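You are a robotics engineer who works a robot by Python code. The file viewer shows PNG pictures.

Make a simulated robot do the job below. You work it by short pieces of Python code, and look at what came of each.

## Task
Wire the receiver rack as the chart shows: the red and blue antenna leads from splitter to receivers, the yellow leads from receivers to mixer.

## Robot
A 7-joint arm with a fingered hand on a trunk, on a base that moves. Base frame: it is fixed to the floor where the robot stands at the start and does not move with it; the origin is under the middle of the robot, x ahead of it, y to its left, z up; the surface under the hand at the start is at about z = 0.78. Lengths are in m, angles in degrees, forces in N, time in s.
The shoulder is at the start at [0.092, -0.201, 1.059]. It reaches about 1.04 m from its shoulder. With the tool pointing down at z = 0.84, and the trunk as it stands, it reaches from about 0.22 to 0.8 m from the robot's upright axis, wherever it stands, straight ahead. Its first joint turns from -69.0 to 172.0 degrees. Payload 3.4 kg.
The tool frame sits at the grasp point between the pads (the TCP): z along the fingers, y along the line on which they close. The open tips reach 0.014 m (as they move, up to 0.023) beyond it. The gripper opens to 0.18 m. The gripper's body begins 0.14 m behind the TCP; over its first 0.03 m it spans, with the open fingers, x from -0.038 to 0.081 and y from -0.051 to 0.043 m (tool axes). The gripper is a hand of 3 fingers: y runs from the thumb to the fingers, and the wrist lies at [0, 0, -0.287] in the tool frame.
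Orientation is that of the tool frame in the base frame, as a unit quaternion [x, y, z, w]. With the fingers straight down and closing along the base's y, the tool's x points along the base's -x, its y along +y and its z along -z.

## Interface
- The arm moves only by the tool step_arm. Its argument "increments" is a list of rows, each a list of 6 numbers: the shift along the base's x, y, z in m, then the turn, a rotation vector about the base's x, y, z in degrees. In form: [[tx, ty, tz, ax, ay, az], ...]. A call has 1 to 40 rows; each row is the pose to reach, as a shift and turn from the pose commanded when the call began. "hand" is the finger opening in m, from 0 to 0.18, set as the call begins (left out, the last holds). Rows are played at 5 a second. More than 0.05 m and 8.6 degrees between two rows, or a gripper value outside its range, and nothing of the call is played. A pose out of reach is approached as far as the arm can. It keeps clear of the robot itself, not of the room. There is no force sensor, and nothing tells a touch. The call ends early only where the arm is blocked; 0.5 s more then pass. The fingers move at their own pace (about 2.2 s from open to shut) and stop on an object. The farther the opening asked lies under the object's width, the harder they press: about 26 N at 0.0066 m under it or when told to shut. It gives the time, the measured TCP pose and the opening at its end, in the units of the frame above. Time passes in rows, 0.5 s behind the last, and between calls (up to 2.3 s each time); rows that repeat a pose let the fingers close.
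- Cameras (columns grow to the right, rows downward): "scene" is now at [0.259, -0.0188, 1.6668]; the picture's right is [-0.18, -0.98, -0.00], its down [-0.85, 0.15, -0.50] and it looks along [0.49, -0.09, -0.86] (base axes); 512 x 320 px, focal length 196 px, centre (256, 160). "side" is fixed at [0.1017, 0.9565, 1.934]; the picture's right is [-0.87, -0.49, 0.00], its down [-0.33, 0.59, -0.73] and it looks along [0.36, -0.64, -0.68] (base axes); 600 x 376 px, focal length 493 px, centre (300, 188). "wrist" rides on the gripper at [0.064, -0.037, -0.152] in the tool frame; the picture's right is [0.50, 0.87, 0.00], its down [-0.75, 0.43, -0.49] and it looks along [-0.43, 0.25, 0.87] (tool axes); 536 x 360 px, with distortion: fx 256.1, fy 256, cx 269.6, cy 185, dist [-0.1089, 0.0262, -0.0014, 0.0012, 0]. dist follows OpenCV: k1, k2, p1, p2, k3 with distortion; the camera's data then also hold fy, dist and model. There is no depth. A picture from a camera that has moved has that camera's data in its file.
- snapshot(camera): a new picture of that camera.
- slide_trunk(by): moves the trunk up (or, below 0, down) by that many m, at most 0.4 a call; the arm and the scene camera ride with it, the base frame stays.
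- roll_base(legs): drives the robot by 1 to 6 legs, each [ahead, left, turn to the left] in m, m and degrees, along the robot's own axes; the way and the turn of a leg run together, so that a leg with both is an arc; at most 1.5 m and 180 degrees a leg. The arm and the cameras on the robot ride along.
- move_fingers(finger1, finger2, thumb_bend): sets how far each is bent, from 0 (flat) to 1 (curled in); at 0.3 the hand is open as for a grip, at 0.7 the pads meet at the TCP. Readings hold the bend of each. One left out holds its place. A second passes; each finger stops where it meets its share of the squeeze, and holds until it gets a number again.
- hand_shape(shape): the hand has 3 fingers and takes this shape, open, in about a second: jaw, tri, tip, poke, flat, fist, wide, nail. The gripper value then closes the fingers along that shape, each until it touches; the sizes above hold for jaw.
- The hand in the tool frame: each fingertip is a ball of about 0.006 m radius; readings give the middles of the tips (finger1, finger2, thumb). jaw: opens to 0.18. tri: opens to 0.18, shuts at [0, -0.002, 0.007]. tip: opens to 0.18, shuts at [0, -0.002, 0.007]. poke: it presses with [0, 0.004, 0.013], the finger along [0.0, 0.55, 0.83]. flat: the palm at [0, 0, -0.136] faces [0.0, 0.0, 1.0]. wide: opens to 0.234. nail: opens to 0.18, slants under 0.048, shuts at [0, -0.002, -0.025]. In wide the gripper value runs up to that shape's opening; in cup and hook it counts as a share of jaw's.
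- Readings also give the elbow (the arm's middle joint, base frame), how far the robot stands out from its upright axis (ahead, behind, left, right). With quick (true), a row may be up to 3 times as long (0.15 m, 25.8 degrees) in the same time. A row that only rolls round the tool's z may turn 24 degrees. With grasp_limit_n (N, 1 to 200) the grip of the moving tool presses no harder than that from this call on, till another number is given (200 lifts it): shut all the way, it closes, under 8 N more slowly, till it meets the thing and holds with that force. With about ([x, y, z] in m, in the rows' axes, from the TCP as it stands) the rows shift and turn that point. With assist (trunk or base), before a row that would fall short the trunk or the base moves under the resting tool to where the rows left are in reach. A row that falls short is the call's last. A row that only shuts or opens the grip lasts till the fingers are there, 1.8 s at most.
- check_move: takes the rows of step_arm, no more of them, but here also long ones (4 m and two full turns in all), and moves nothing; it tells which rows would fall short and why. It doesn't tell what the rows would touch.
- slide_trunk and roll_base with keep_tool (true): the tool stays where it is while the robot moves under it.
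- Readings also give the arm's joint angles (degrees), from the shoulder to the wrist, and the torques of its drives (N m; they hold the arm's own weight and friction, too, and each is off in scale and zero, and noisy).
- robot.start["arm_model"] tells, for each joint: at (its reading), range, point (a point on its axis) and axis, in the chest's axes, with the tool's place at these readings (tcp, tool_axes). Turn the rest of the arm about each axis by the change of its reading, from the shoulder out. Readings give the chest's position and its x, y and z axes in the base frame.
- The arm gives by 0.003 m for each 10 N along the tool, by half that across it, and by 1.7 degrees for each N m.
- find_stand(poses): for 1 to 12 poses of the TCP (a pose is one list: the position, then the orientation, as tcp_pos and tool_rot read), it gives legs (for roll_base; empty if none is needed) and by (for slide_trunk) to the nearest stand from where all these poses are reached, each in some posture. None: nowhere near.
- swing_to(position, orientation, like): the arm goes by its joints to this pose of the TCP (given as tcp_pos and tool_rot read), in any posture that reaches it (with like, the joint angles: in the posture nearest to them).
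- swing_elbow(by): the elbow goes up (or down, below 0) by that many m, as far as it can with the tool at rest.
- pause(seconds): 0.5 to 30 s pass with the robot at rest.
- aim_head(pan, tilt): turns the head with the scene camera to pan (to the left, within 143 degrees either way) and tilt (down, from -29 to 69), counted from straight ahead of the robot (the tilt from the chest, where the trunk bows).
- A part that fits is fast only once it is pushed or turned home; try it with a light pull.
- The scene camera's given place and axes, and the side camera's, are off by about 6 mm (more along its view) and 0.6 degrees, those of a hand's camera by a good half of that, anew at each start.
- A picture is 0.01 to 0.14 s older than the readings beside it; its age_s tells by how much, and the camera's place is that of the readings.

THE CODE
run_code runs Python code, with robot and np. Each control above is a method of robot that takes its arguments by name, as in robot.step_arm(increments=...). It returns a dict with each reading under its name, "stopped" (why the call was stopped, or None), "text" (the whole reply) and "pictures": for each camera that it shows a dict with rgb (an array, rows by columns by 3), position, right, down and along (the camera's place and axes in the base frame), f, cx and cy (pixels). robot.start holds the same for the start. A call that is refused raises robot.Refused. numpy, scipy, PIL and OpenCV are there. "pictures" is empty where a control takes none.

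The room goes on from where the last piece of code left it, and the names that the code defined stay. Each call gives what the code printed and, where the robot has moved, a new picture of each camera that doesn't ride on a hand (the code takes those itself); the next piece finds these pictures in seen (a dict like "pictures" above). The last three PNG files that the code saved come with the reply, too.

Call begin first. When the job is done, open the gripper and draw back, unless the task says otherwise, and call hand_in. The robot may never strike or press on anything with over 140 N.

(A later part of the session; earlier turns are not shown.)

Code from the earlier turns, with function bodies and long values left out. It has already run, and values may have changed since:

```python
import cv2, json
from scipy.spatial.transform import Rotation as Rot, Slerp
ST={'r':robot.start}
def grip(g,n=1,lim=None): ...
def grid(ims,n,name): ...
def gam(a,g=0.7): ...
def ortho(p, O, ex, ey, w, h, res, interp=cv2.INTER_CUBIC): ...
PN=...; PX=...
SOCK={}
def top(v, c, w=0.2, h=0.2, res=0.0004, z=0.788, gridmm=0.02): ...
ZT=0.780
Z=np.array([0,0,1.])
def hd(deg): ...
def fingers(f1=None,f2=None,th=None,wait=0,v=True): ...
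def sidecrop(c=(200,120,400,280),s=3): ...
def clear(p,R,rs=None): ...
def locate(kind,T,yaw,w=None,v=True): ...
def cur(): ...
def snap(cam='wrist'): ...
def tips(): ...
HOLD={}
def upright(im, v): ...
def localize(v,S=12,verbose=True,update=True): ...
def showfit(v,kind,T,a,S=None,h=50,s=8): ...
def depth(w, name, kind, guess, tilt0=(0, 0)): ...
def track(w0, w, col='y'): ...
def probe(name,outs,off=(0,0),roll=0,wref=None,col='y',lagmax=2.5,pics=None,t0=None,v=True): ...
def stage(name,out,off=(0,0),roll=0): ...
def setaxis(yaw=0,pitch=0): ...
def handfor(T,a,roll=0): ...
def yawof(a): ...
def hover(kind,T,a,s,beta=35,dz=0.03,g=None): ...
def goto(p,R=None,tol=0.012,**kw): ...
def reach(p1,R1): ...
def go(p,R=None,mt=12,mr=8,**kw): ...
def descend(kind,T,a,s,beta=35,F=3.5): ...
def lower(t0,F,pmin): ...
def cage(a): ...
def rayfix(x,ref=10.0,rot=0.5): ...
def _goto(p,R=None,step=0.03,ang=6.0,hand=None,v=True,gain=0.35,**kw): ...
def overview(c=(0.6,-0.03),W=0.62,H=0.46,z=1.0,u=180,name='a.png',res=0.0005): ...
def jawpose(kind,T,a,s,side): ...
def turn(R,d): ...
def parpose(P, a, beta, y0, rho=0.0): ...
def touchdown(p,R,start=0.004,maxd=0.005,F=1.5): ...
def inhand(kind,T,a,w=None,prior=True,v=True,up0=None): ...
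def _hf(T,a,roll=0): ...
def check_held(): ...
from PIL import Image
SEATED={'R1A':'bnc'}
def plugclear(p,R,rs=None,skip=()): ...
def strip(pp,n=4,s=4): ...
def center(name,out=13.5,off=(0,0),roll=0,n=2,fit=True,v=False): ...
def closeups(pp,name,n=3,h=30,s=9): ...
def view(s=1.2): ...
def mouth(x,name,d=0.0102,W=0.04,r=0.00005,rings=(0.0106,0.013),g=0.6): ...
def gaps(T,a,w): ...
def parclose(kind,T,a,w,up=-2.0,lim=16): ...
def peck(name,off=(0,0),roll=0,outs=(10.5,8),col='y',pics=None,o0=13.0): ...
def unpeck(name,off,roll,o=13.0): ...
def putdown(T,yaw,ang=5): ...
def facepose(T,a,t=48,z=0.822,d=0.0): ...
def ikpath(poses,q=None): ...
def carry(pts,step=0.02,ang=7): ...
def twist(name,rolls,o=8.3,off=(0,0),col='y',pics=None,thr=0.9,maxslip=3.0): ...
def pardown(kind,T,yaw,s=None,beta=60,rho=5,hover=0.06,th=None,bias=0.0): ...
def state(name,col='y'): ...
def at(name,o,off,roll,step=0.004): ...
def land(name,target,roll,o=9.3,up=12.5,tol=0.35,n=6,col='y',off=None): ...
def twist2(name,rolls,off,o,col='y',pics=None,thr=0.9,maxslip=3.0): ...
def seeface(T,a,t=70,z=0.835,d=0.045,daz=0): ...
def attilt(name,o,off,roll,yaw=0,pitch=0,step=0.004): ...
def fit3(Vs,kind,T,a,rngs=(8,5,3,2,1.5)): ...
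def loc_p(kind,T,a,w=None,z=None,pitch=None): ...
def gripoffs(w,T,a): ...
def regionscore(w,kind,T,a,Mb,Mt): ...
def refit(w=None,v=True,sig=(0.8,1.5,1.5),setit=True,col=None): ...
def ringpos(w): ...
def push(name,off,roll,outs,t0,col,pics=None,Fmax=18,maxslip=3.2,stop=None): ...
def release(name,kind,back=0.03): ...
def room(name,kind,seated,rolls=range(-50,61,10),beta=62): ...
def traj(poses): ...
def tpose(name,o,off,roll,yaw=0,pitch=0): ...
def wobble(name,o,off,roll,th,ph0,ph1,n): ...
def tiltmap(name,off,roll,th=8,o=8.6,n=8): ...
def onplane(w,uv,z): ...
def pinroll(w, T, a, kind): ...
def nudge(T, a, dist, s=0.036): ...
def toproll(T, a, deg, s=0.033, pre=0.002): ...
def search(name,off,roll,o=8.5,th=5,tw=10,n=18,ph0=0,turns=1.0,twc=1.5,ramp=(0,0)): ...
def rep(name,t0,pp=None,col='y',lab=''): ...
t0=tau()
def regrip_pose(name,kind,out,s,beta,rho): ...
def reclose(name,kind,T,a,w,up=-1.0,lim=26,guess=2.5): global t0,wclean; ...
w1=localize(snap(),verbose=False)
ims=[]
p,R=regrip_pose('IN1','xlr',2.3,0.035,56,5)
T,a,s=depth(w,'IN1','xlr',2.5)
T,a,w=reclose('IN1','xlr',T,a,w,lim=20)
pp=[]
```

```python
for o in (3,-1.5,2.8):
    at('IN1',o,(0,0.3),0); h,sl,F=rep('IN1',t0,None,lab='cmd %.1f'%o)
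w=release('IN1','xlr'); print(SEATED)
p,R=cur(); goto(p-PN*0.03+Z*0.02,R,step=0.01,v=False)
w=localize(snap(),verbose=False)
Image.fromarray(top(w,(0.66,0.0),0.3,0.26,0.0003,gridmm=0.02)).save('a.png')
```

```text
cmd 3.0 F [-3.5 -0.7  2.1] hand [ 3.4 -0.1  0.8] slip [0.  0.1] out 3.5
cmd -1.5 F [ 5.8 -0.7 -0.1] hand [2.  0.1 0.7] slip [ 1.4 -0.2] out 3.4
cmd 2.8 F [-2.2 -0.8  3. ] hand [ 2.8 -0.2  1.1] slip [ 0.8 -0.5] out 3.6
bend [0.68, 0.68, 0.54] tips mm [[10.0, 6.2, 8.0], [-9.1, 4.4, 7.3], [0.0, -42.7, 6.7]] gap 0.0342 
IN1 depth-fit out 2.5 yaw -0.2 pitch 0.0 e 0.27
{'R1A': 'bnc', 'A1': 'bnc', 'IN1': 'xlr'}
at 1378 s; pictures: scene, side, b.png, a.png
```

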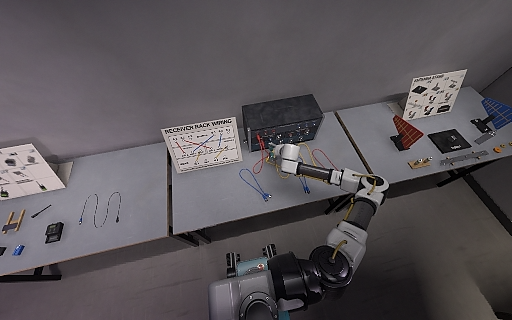

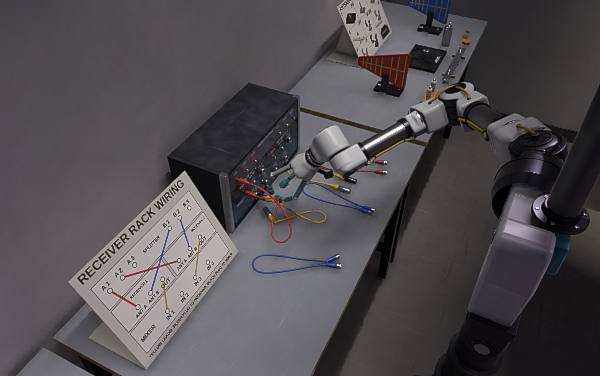

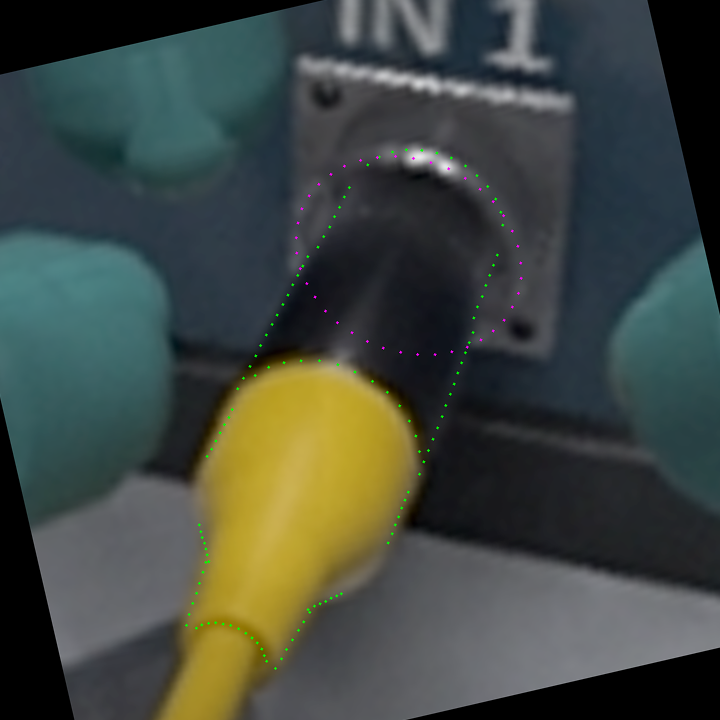

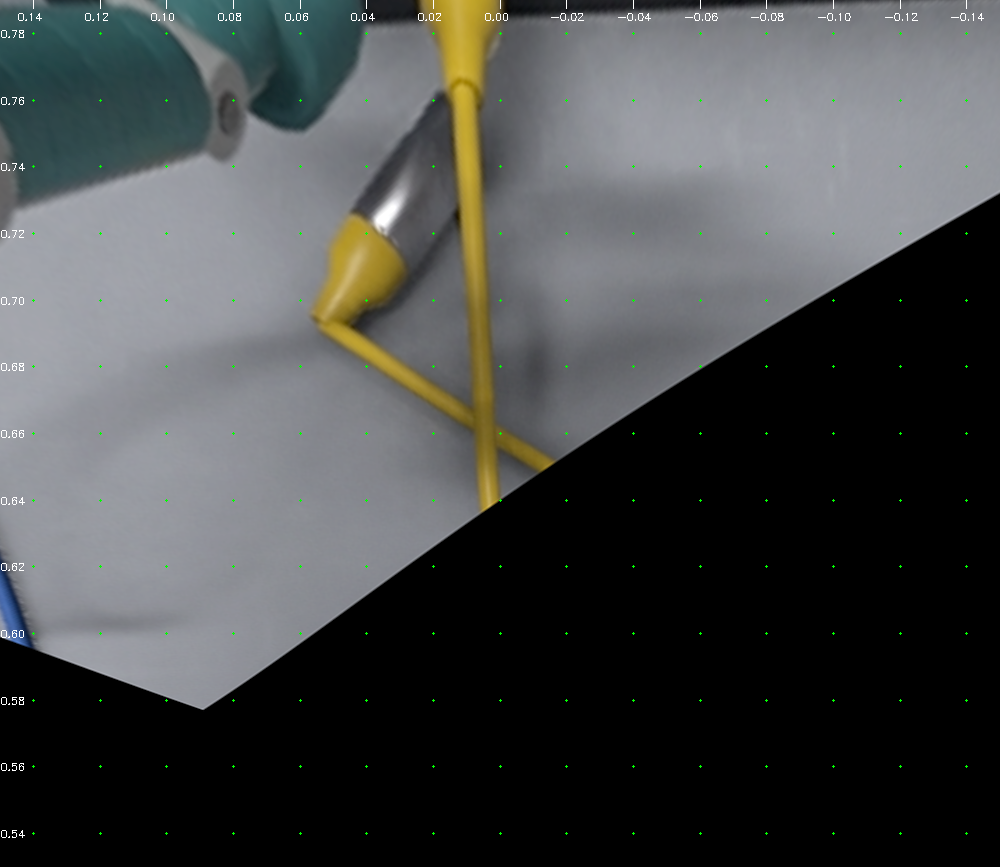

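```python
p,R=cur(); goto(p+np.array([-0.04,-0.05,0.06]),R,step=0.015,v=False)
w=overview((0.6,-0.08),0.62,0.46,z=1.0)
Image.fromarray(sidecrop((200,120,400,280),5)).save('b.png')
```

```text
at 1385 s; pictures: scene, side, a.png, b.png
```

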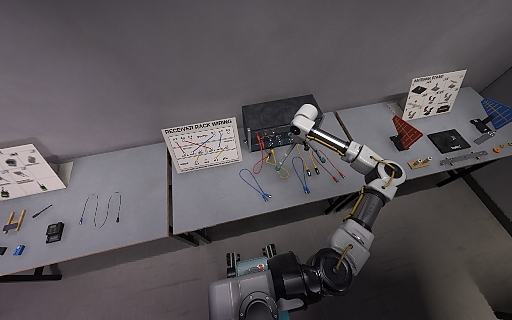

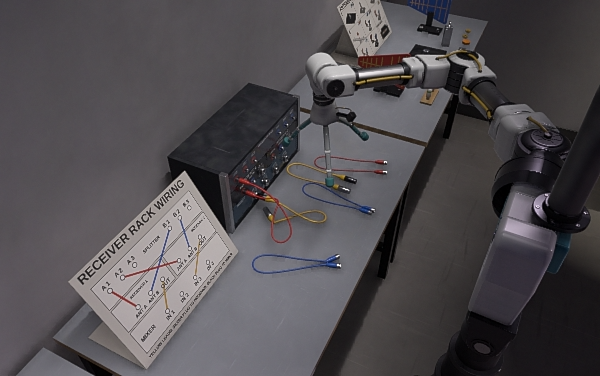

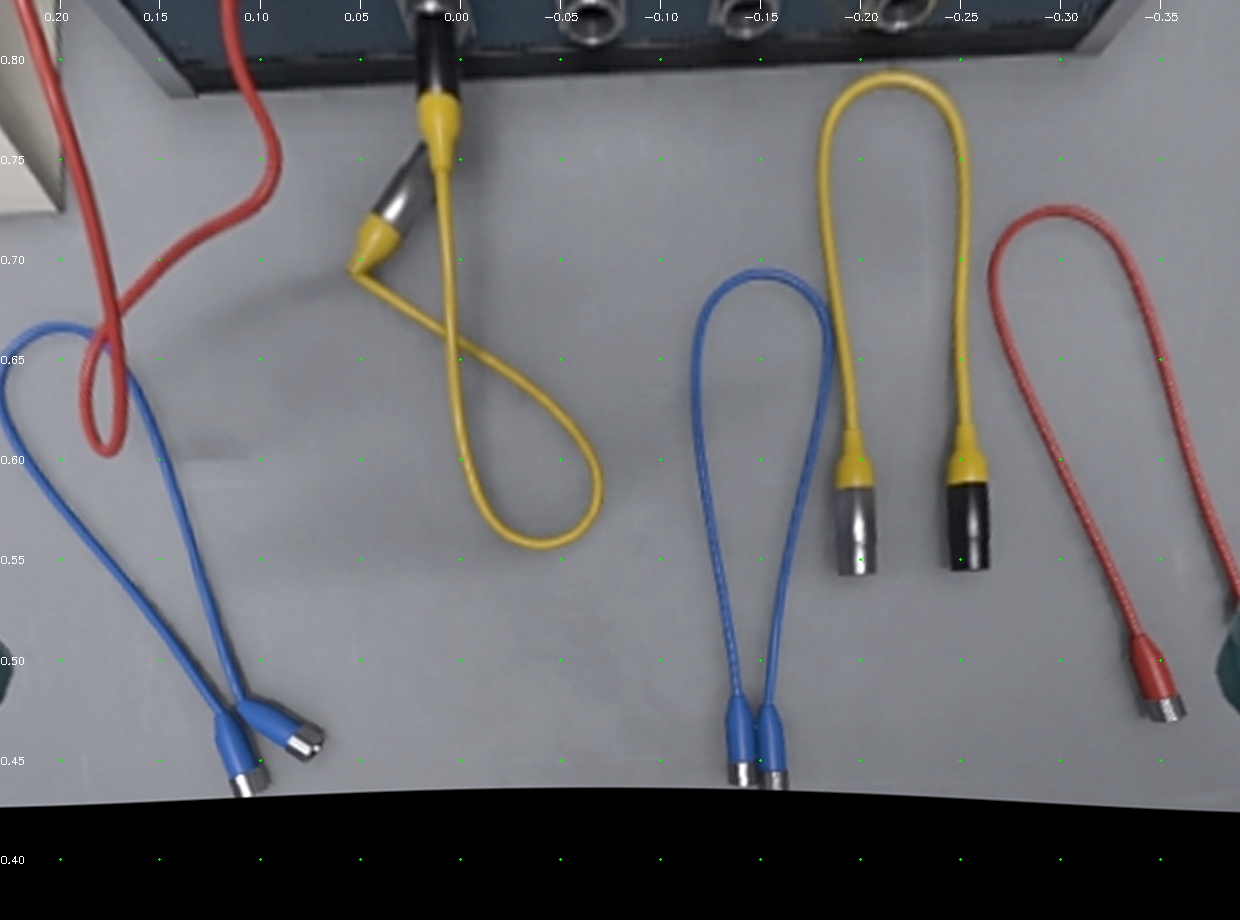

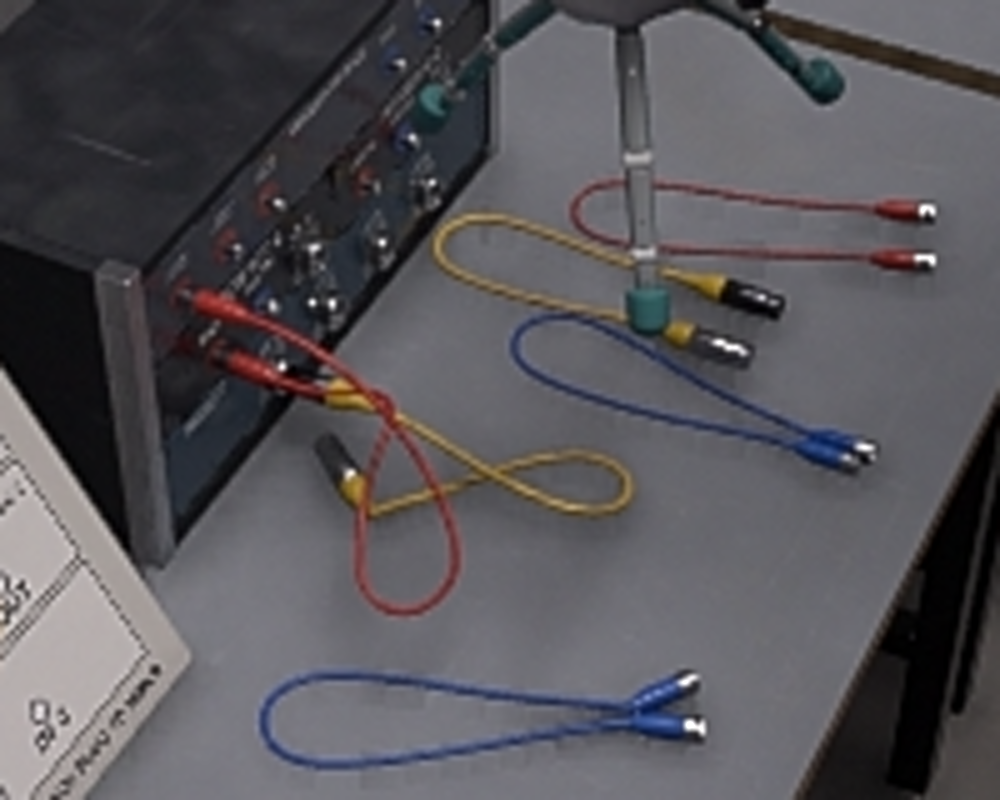

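```python
fingers(0.69,0.69,0.62,wait=1.0)
tt=np.array(ST['r']['fingertips']); y0=-(tt[:2,1].mean()+tt[2,1])/2
Pc=np.array([0.637,-0.036,ZT+0.0065]); dy=52
p,R=parpose(Pc,hd(dy),88,y0,0); print(clear(p,R),reach(p+Z*0.06,R))
go(p+Z*0.08,R,v=False); go(p+Z*0.035,R,v=False,step=0.012)
w=snap(); Image.fromarray(top(w,(0.66,-0.01),0.2,0.2,0.00025,z=0.783,gridmm=0.01)).save('a.png'); print(ST['r']['joint angles'])
```

```text
bend [0.66, 0.66, 0.62] tips mm [[10.3, 7.8, 9.9], [-11.7, 7.0, 10.2], [0.0, -35.1, 11.8]] gap 0.0293 
{'table': (np.float64(-0.1), 1), 'rack': (np.float64(114.7), 28), 'chart': np.float64(216.5)} None
[75.2, 48.5, -93.4, 95.1, 77.8, -74.1, -93.4]
at 1392 s; pictures: scene, side, a.png
```

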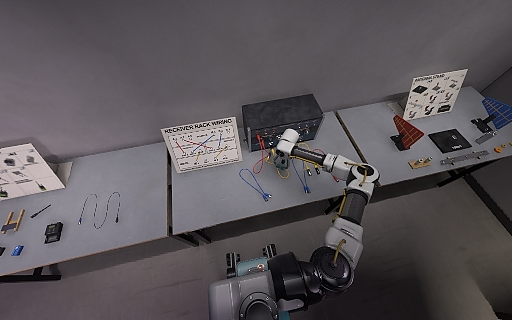

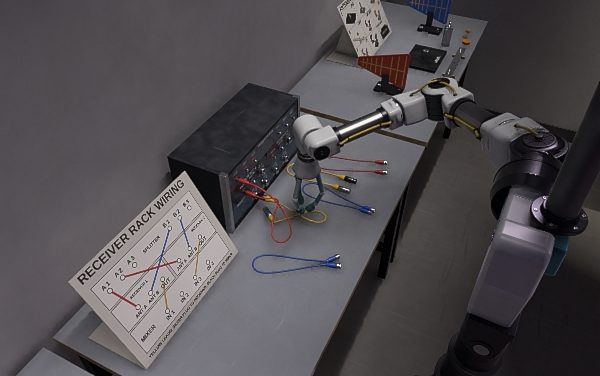

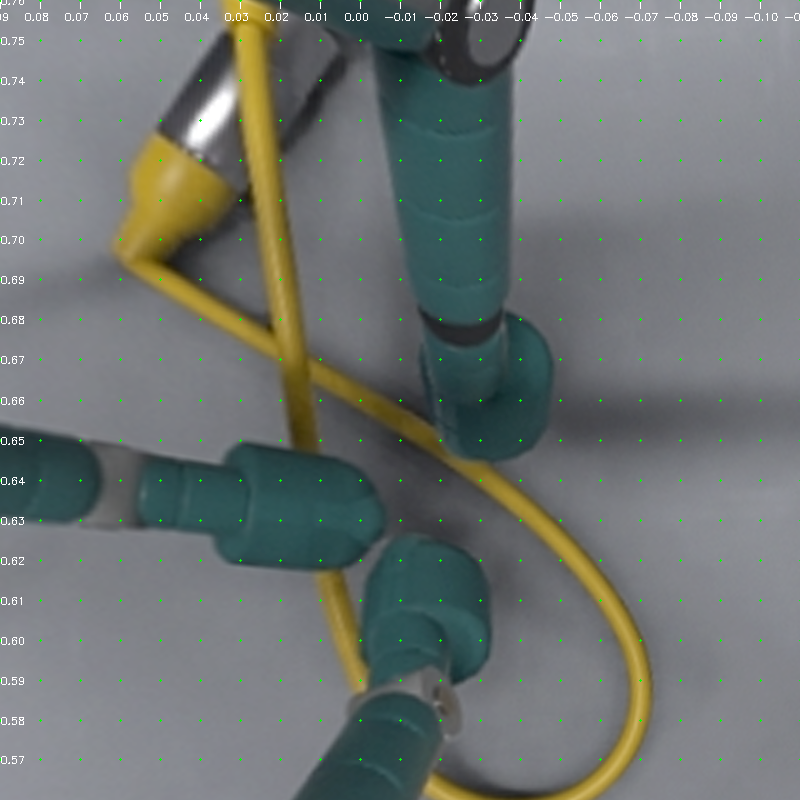

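```python
grip(0.022,4,lim=8); print(tips())
Pc=np.array([0.634,-0.040,ZT+0.0065]); dy=50
p,R=parpose(Pc,hd(dy),90,0.002,0); print(clear(p,R))
goto(p+Z*0.02,R,step=0.008,v=False)
pd=touchdown(p,R); goto(pd+Z*0.001,R,gain=0,v=False)
w=snap(); a1=top(w,(0.64,-0.03),0.12,0.12,0.00025,z=0.783,gridmm=0.01)
grip(0.0,4,lim=8); print(tips(),ST['r']['finger_gap'])
w=snap(); a2=top(w,(0.64,-0.03),0.12,0.12,0.00025,z=0.783,gridmm=0.01)
p,R=cur(); goto(p+Z*0.008,R,step=0.003,v=False)
w=snap(); a3=top(w,(0.64,-0.03),0.12,0.12,0.00025,z=0.783,gridmm=0.01); print(tips())
grid([a1,a2,a3],3,'a.png')
```

```text
[[15.0, 9.9, 7.1], [-15.1, 8.6, 7.1], [-0.7, -18.1, 7.7]]
{'table': (np.float64(0.5), 0), 'rack': (np.float64(109.0), 36), 'chart': np.float64(217.4)}
touch at dz 1.0 F 1.0 [False  True False] [[15.0, 9.9, 7.1], [-15.1, 9.3, 6.7], [-0.7, -18.1, 7.7]]
[[4.7, 4.2, 6.4], [-4.8, 3.2, 6.7], [0.8, -4.2, 7.9]] 0.0
[[3.3, 3.7, 7.6], [-3.6, 5.5, 6.7], [0.0, -3.1, 7.4]]
at 1401 s; pictures: scene, side, a.png
```

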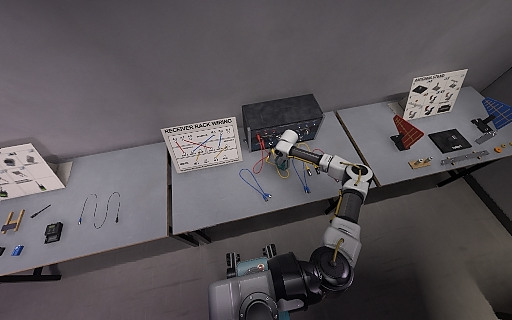

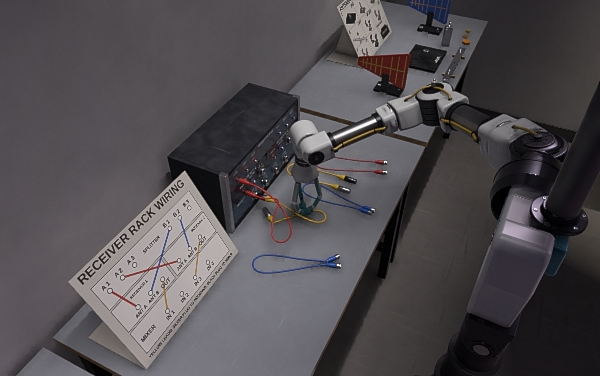

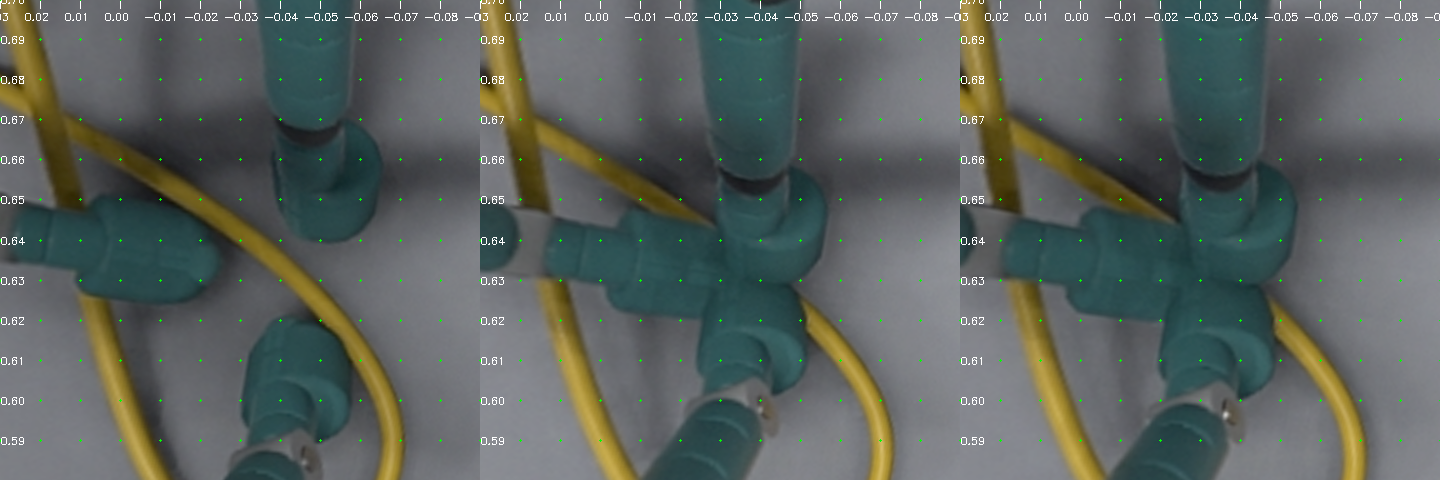

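```python
grip(0.028,4,lim=8); print(tips())
Pc=np.array([0.633,-0.040,ZT+0.0065]); dy=50
p,R=parpose(Pc,hd(dy),90,0.003,0)
goto(p+Z*0.008,R,step=0.004,v=False)
pd=touchdown(p,R,start=0.003); goto(pd+Z*0.0,R,gain=0,v=False)
w=snap(); a1=top(w,(0.64,-0.03),0.12,0.12,0.00025,z=0.783,gridmm=0.01)
grip(0.0,4,lim=6); print(tips(),ST['r']['finger_gap'])
w=snap(); a2=top(w,(0.64,-0.03),0.12,0.12,0.00025,z=0.783,gridmm=0.01)
p,R=cur(); goto(p+Z*0.001-hd(50)*0.012,R,step=0.003,v=False,gain=0)
w=snap(); a3=top(w,(0.64,-0.03),0.12,0.12,0.00025,z=0.783,gridmm=0.01); print(tips())
grid([a1,a2,a3],3,'a.png')
```

```text
[[16.6, 9.6, 6.8], [-16.9, 10.3, 6.5], [-0.2, -20.1, 7.0]]
touch at dz 2.0 F -2.5 [False False False] [[16.6, 9.6, 6.8], [-16.9, 10.3, 6.5], [-0.2, -20.1, 7.0]]
[[11.3, 8.2, 6.2], [-9.1, 6.2, 7.9], [-0.3, -2.0, 6.9]] 0.0019
[[10.7, 6.8, 4.6], [-8.4, 6.2, 7.8], [0.4, -0.4, 7.0]]
at 1410 s; pictures: scene, side, a.png
```

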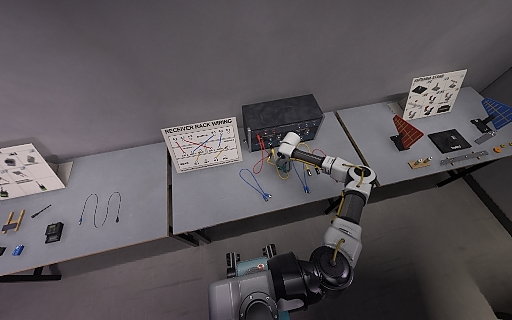

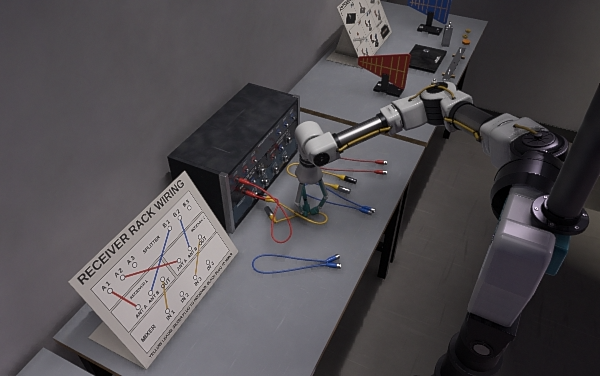

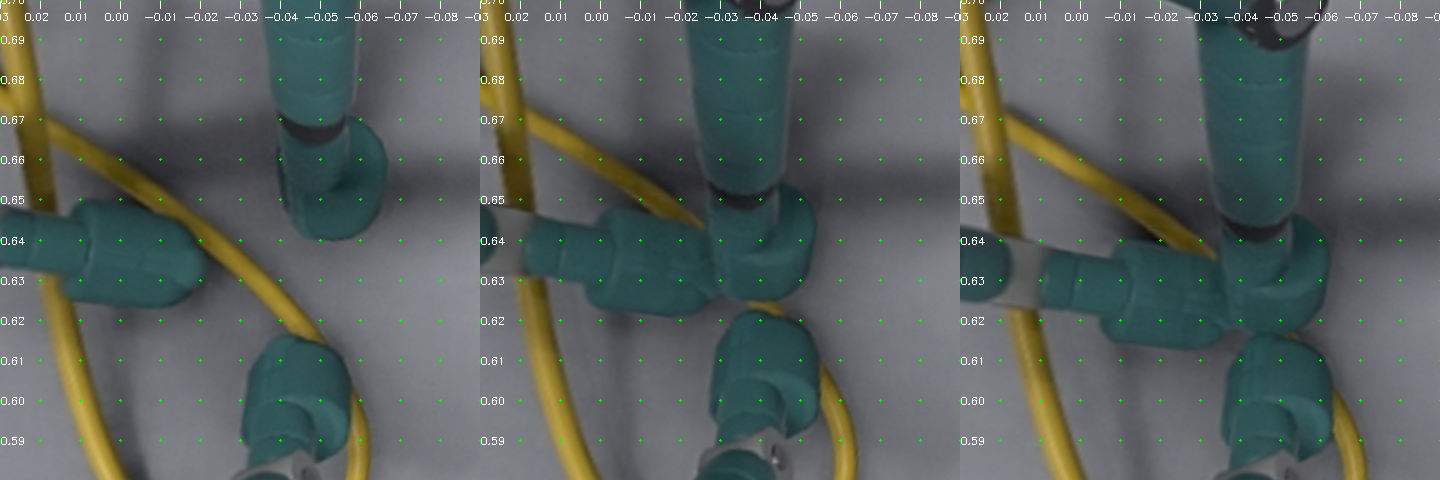

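```python
p,R=cur(); goto(p-hd(50)*0.05,R,step=0.005,v=False,gain=0); print(tips())
w=snap(); Image.fromarray(top(w,(0.63,-0.04),0.28,0.28,0.0003,z=0.785,gridmm=0.02)).save('a.png')
```

```text
[[9.4, 4.9, 5.6], [-7.1, 5.0, 7.9], [-0.5, 0.7, 6.6]]
at 1413 s; pictures: scene, side, a.png
```

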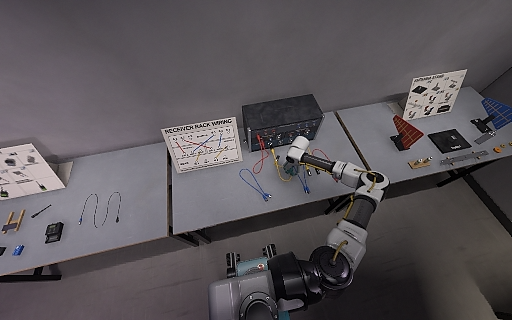

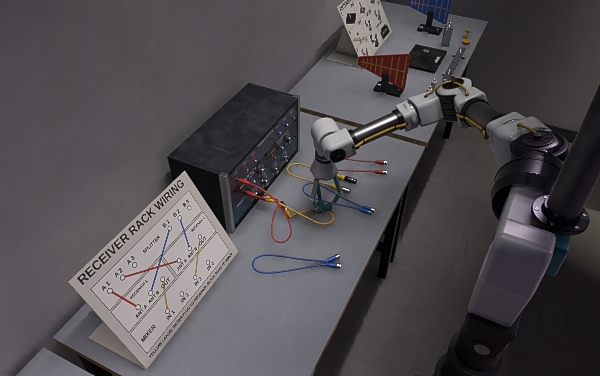

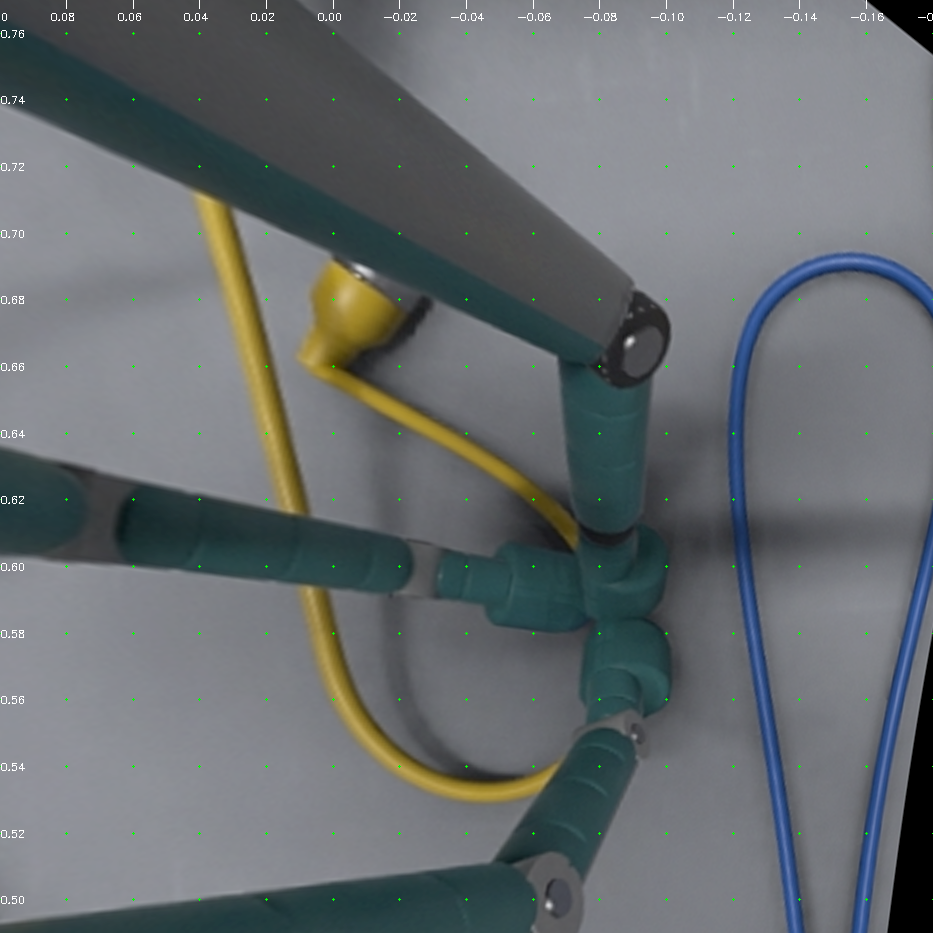

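```python
p,R=cur(); R2=Rot.from_rotvec(Z*np.radians(-35))*R
goto(np.array([0.565,-0.093,p[2]]),R2,step=0.004,ang=4,v=False,gain=0); print(tips())
w=snap(); Image.fromarray(top(w,(0.63,-0.04),0.28,0.28,0.0003,z=0.785,gridmm=0.02)).save('a.png')
Image.fromarray(sidecrop((240,160,360,250),7)).save('b.png')
```

```text
[[9.5, 6.1, 4.5], [-6.9, 5.8, 7.9], [-0.5, 0.7, 6.6]]
at 1415 s; pictures: scene, side, a.png, b.png
```

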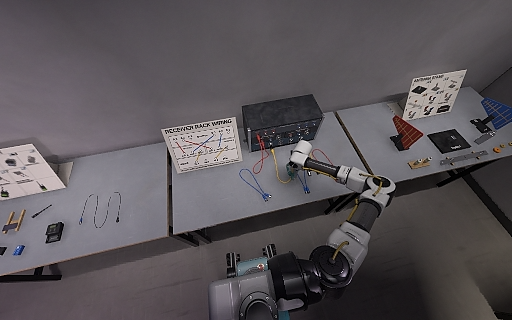

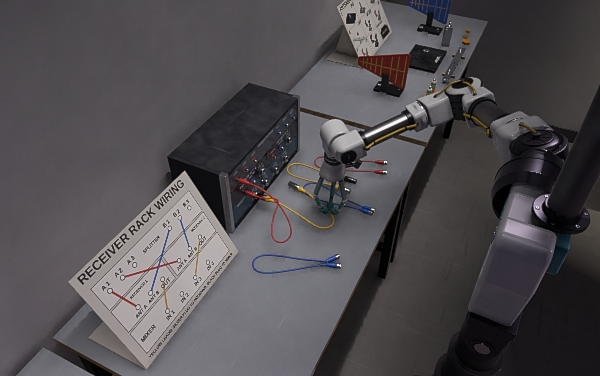

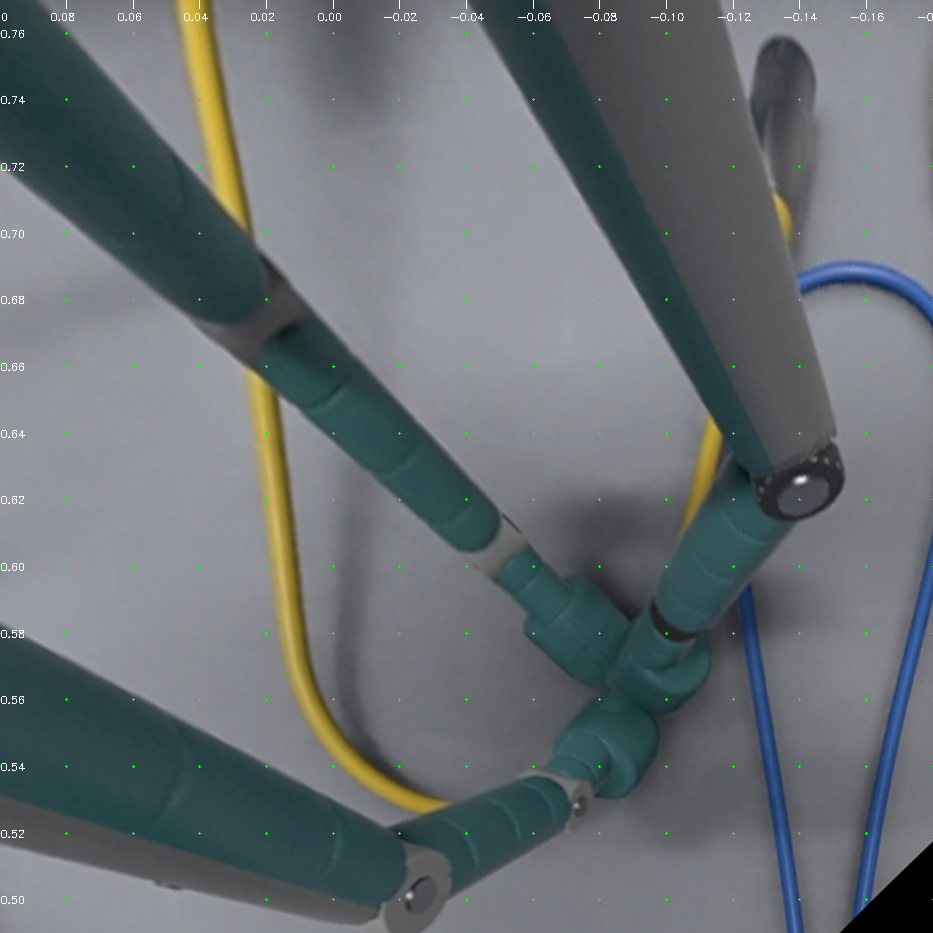

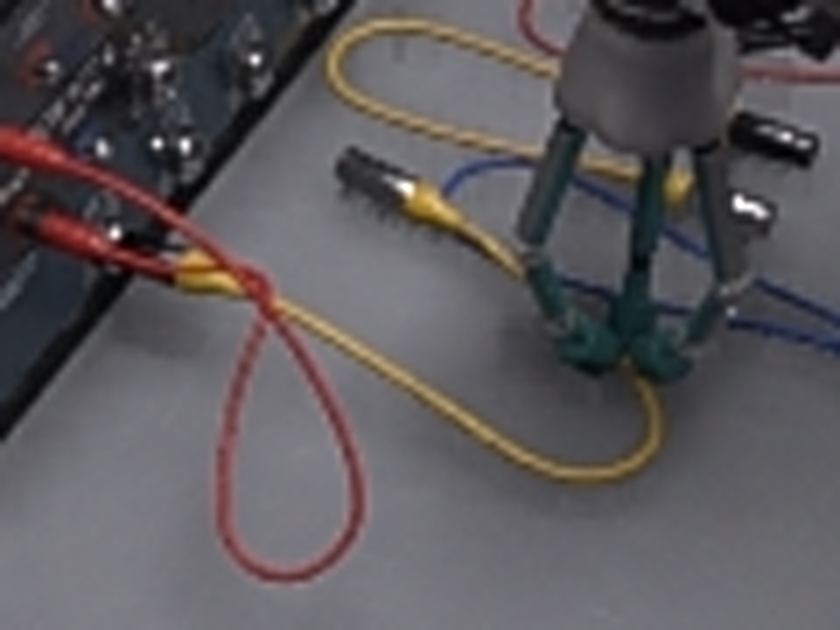

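```python
p,R=cur(); R2=Rot.from_rotvec(Z*np.radians(14))*R
goto(np.array([0.54,-0.078,p[2]]),R2,step=0.003,ang=3,v=False,gain=0); print(tips())
a1=sidecrop((240,160,360,250),5)
grip(0.025,3); p,R=cur(); goto(p+Z*0.05,R,step=0.008,v=False)
a2=sidecrop((240,160,360,250),5); grid([a1,a2],2,'b.png')
fingers(0.705,0.705,0.575,wait=0.5)
p,R=parpose(np.array([0.68,-0.07,0.79]),hd(0),62,0.014,5); go(p+Z*0.07,R,v=False)
w=snap(); Image.fromarray(top(w,(0.68,-0.06),0.24,0.24,0.0003,z=0.789,gridmm=0.02)).save('a.png')
```

```text
[[9.5, 6.1, 4.5], [-6.9, 5.3, 7.5], [-0.5, 0.7, 6.6]]
bend [0.7, 0.7, 0.57] tips mm [[5.8, 3.5, 8.1], [-6.7, 2.9, 8.0], [0.5, -35.8, 7.3]] gap 0.0243
at 1425 s; pictures: scene, side, b.png, a.png
```

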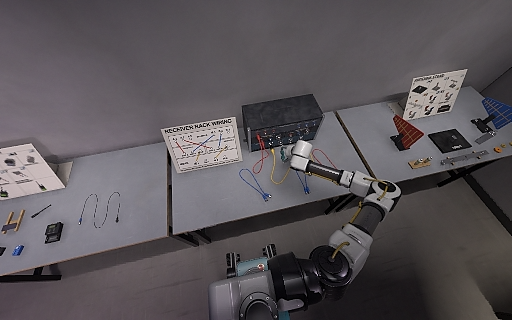

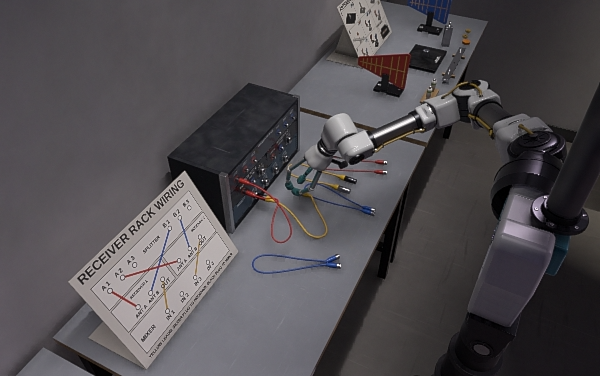

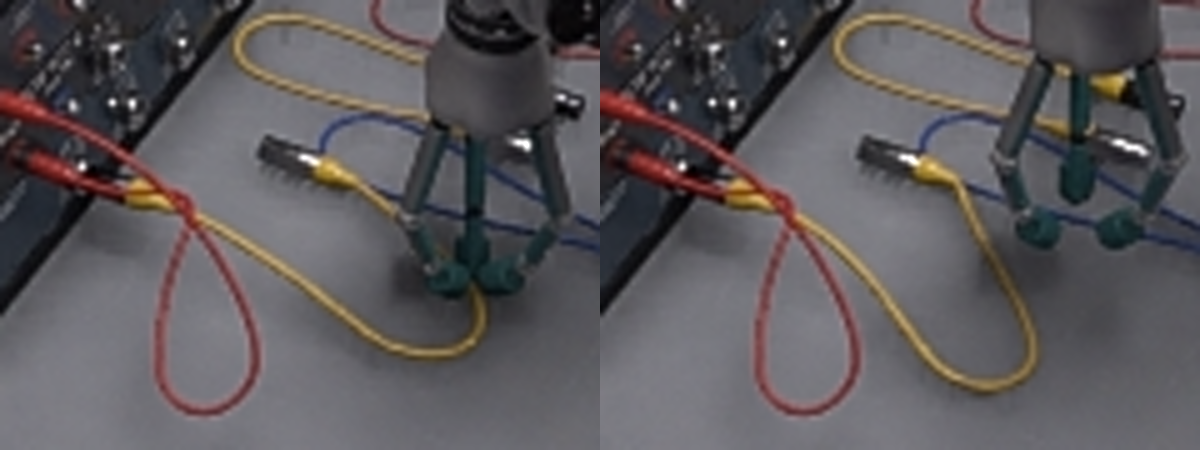

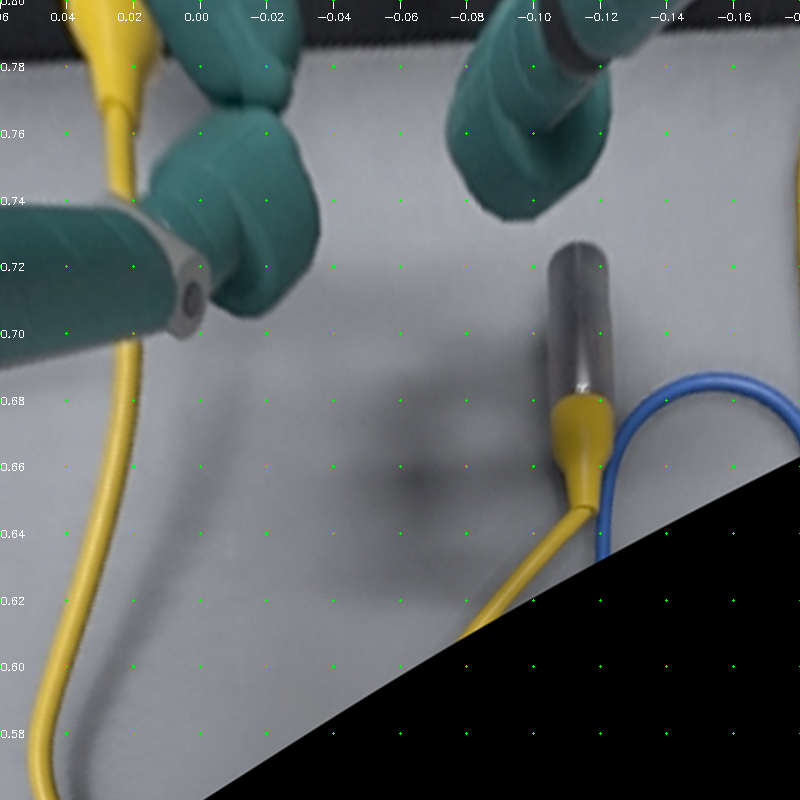

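```python
HOLD['col']='y'
T,a,w=locate('xlr',[0.72,-0.113],1,w)
nudge(T,a,0.03,s=0.028)
p,R=parpose(np.array([0.685,-0.085,0.79]),hd(5),62,0.014,5); go(p+Z*0.05,R,v=False)
w=snap(); Image.fromarray(top(w,(0.68,-0.08),0.2,0.2,0.0003,z=0.789,gridmm=0.02)).save('a.png')
```

```text
xlr tip [ 0.7178 -0.1134  0.7895] yaw 1.6 e 0.19
finger 2 {'table': (np.float64(2.2), 1), 'rack': (np.float64(86.4), 13), 'chart': np.float64(290.6)} {'table': (np.float64(2.2), 1), 'rack': (np.float64(85.7), 13), 'chart': np.float64(252.3)}
at 1437 s; pictures: scene, side, a.png
```

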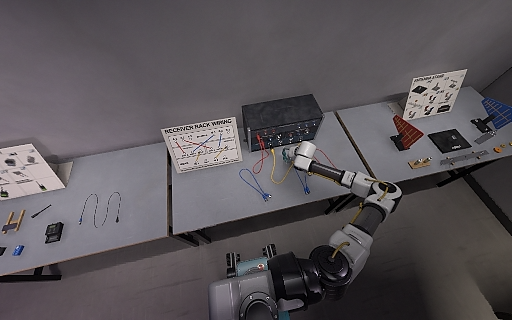

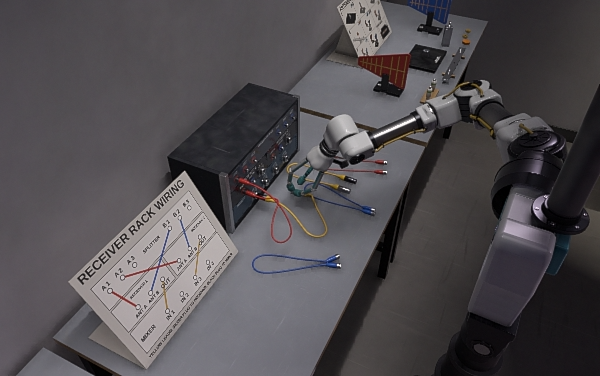

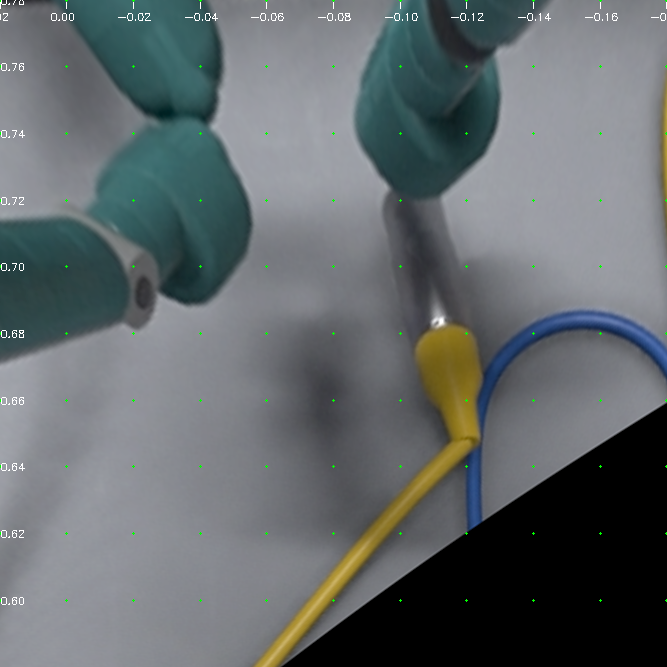

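```python
T,a,w=locate('xlr',[0.718,-0.104],13,w)
T,a,w=pardown('xlr',T,yawof(a),s=0.031,beta=60,hover=0.045)
Image.fromarray(showfit(w,'xlr',T,a,None,70,5)).save('a.png')
```

```text
xlr tip [ 0.7163 -0.1037  0.7895] yaw 13.3 e 0.24
bend [0.7, 0.7, 0.57] tips mm [[5.8, 3.5, 8.1], [-5.1, 2.8, 7.1], [0.5, -35.8, 7.3]] gap 0.0246 
xlr tip [ 0.7166 -0.1038  0.7895] yaw 13.1 e 0.27
xlr tip [ 0.7169 -0.1048  0.7895] yaw 12.8 e 0.37
touch at dz -1.0 F -2.6 [False False  True] [[5.8, 3.5, 8.1], [-5.1, 2.8, 7.1], [0.5, -34.7, 6.8]]
xlr tip [ 0.7175 -0.1042  0.7895] yaw 13.0 e 0.40
tips rel. plug (s,right,up): [[36.1, -18.5, -1.7], [27.1, -17.2, 4.5], [31.2, 20.2, -2.1]]
at 1446 s; pictures: scene, side, a.png
```

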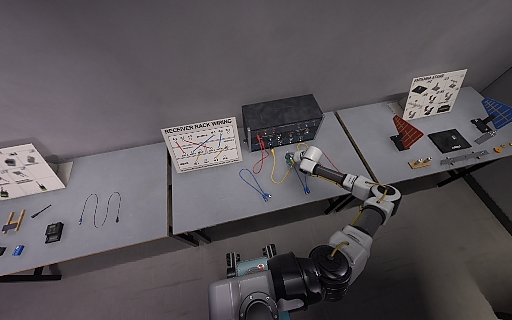

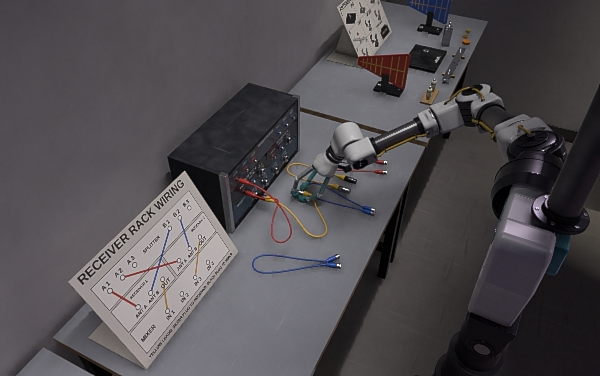

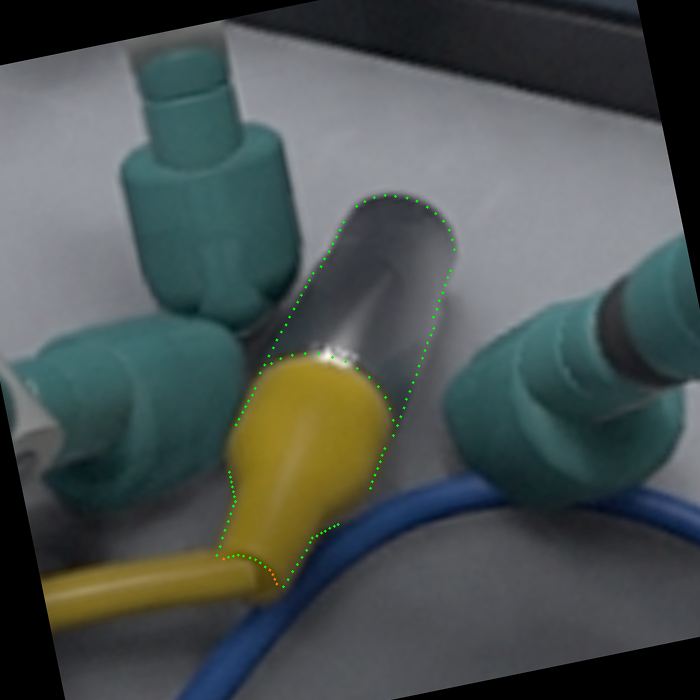

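```python
T,a,w=parclose('xlr',T,a,w,up=-1.2,lim=18)
Image.fromarray(showfit(w,'xlr',T,a,None,70,5)).save('a.png')
for nm,r in (('R1O',0),('R1O',10),('R1O',-10)):
    for pt in (0,9):
        p,R=tpose(nm,9,(0,0),r,0,pt); print(nm,r,pt,clear(p,R)['rack'],plugclear(p,R),reach(p,R))
```

```text
tips rel. plug (s,right,up): [[36.1, -18.5, -1.7], [27.1, -17.2, 4.5], [31.2, 20.2, -2.1]]
shift right 3.3 up 1.6
xlr tip [ 0.717  -0.1039  0.7895] yaw 13.0 e 0.38
tips rel. plug (s,right,up): [[36.0, -14.7, 0.6], [27.1, -13.5, 6.8], [31.2, 24.2, 0.4]]
[[3.4, 1.0, 7.9], [-3.2, 1.0, 7.2], [-0.2, -23.6, 6.6]]
xlr tip [ 0.7171 -0.1046  0.7895] yaw 11.1 e 0.29
moved right -0.3
tips rel. plug (s,right,up): [[34.5, -11.7, 1.7], [29.1, -11.5, 5.6], [31.2, 13.0, 2.5]]
plug tip [ 0.7146 -0.1059  0.8055] yaw 11.5 pitch -2.1 | grip s 29.4 lat 0.3 up -1.5 e 0.22
hold table [-25.8 -11.8  25.5] [-0.867 -0.031  0.497]
hold fit   [-24.1 -12.3  23.5] [-0.848 -0.027  0.53 ] [[3.4, 1.0, 7.9], [-3.2, 1.0, 7.2], [0.0, -23.3, 5.8]]
R1O 0 0 (np.float64(20.1), 13) {'R1A': (np.float64(73.1), 2), 'A1': (np.float64(96.5), 17), 'IN1': (np.float64(52.0), 2)} None
R1O 0 9 (np.float64(22.5), 13) {'R1A': (np.float64(73.2), 2), 'A1': (np.float64(96.6), 17), 'IN1': (np.float64(45.5), 2)} None
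R1O 10 0 (np.float64(20.1), 13) {'R1A': (np.float64(74.0), 2), 'A1': (np.float64(110.4), 15), 'IN1': (np.float64(55.0), 1)} None
R1O 10 9 (np.float64(22.9), 13) {'R1A': (np.float64(73.8), 2), 'A1': (np.float64(110.9), 15), 'IN1': (np.float64(48.7), 2)} None
R1O -10 0 (np.float64(20.1), 13) {'R1A': (np.float64(71.4), 13), 'A1': (np.float64(80.2), 17), 'IN1': (np.float64(48.9), 2)} None
R1O -10 9 (np.float64(21.9), 13) {'R1A': (np.float64(70.9), 13), 'A1': (np.float64(80.5), 17), 'IN1': (np.float64(42.5), 2)} None
at 1450 s; pictures: scene, side, a.png
```

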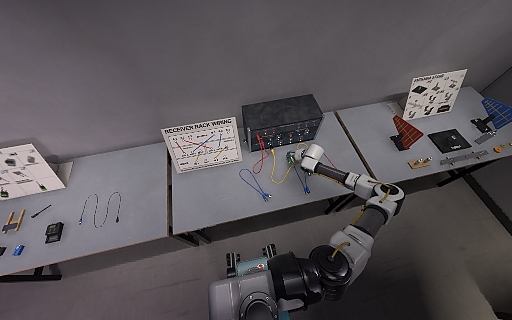

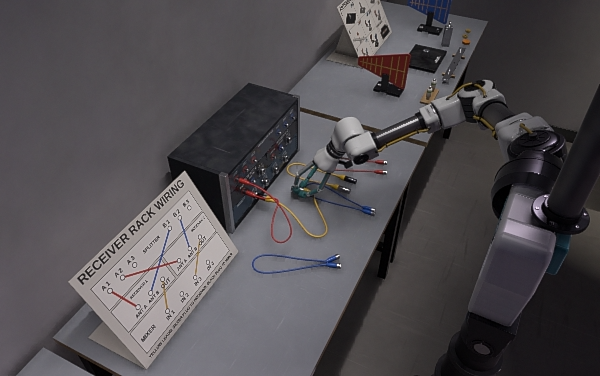

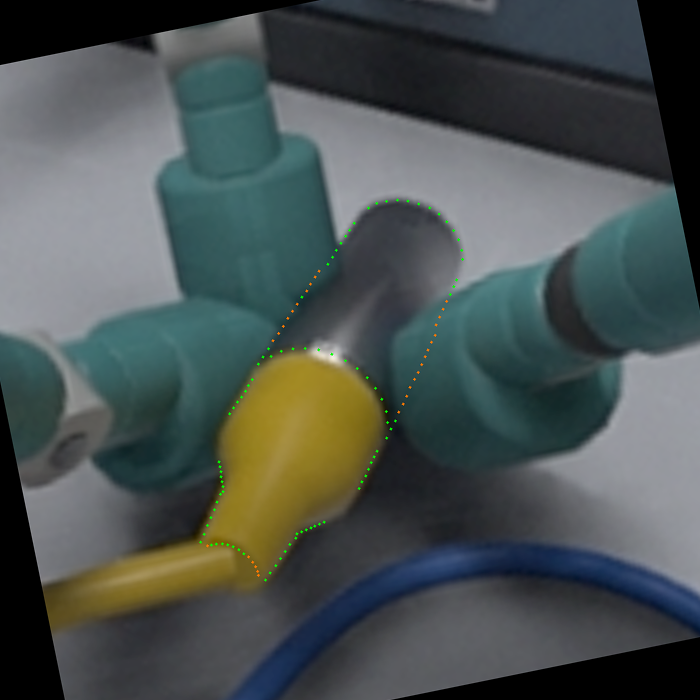

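```python
HT_table=np.array([-25.8,-11.8,25.5])/1000
carry([((0.645,-0.11,0.84),8),((0.66,-0.06,0.889),3)])
T,a,w=refit()
w=stage('R1O',28,(0,0),0); T,a,w=refit(w)
a1=showfit(w,'xlr',T,a,SOCK['R1O'],60,5)
w=stage('R1O',16,(0,0),0); T,a,w=refit(w)
a2=showfit(w,'xlr',T,a,SOCK['R1O'],60,5); grid([a1,a2],2,'a.png'); print(tips())
```

```text
refit lat 0.0 up -2.7 s 30.0 dyaw 0.4 dpitch -0.2 | edge-vs-region 1.3 [-23.9 -12.4  24.9] [-0.846 -0.034  0.532]
refit lat -0.0 up -1.9 s 30.0 dyaw -0.1 dpitch 1.3 | edge-vs-region 2.0 [-24.7 -12.1  23.7] [-0.858 -0.029  0.513]
refit lat -0.0 up -1.6 s 29.8 dyaw -0.4 dpitch 0.0 | edge-vs-region 1.0 [-24.7 -11.9  23.3] [-0.858 -0.023  0.513]
[[3.4, 1.0, 7.9], [-3.2, 1.0, 7.2], [0.0, -23.3, 5.8]]
at 1455 s; pictures: scene, side, a.png
```

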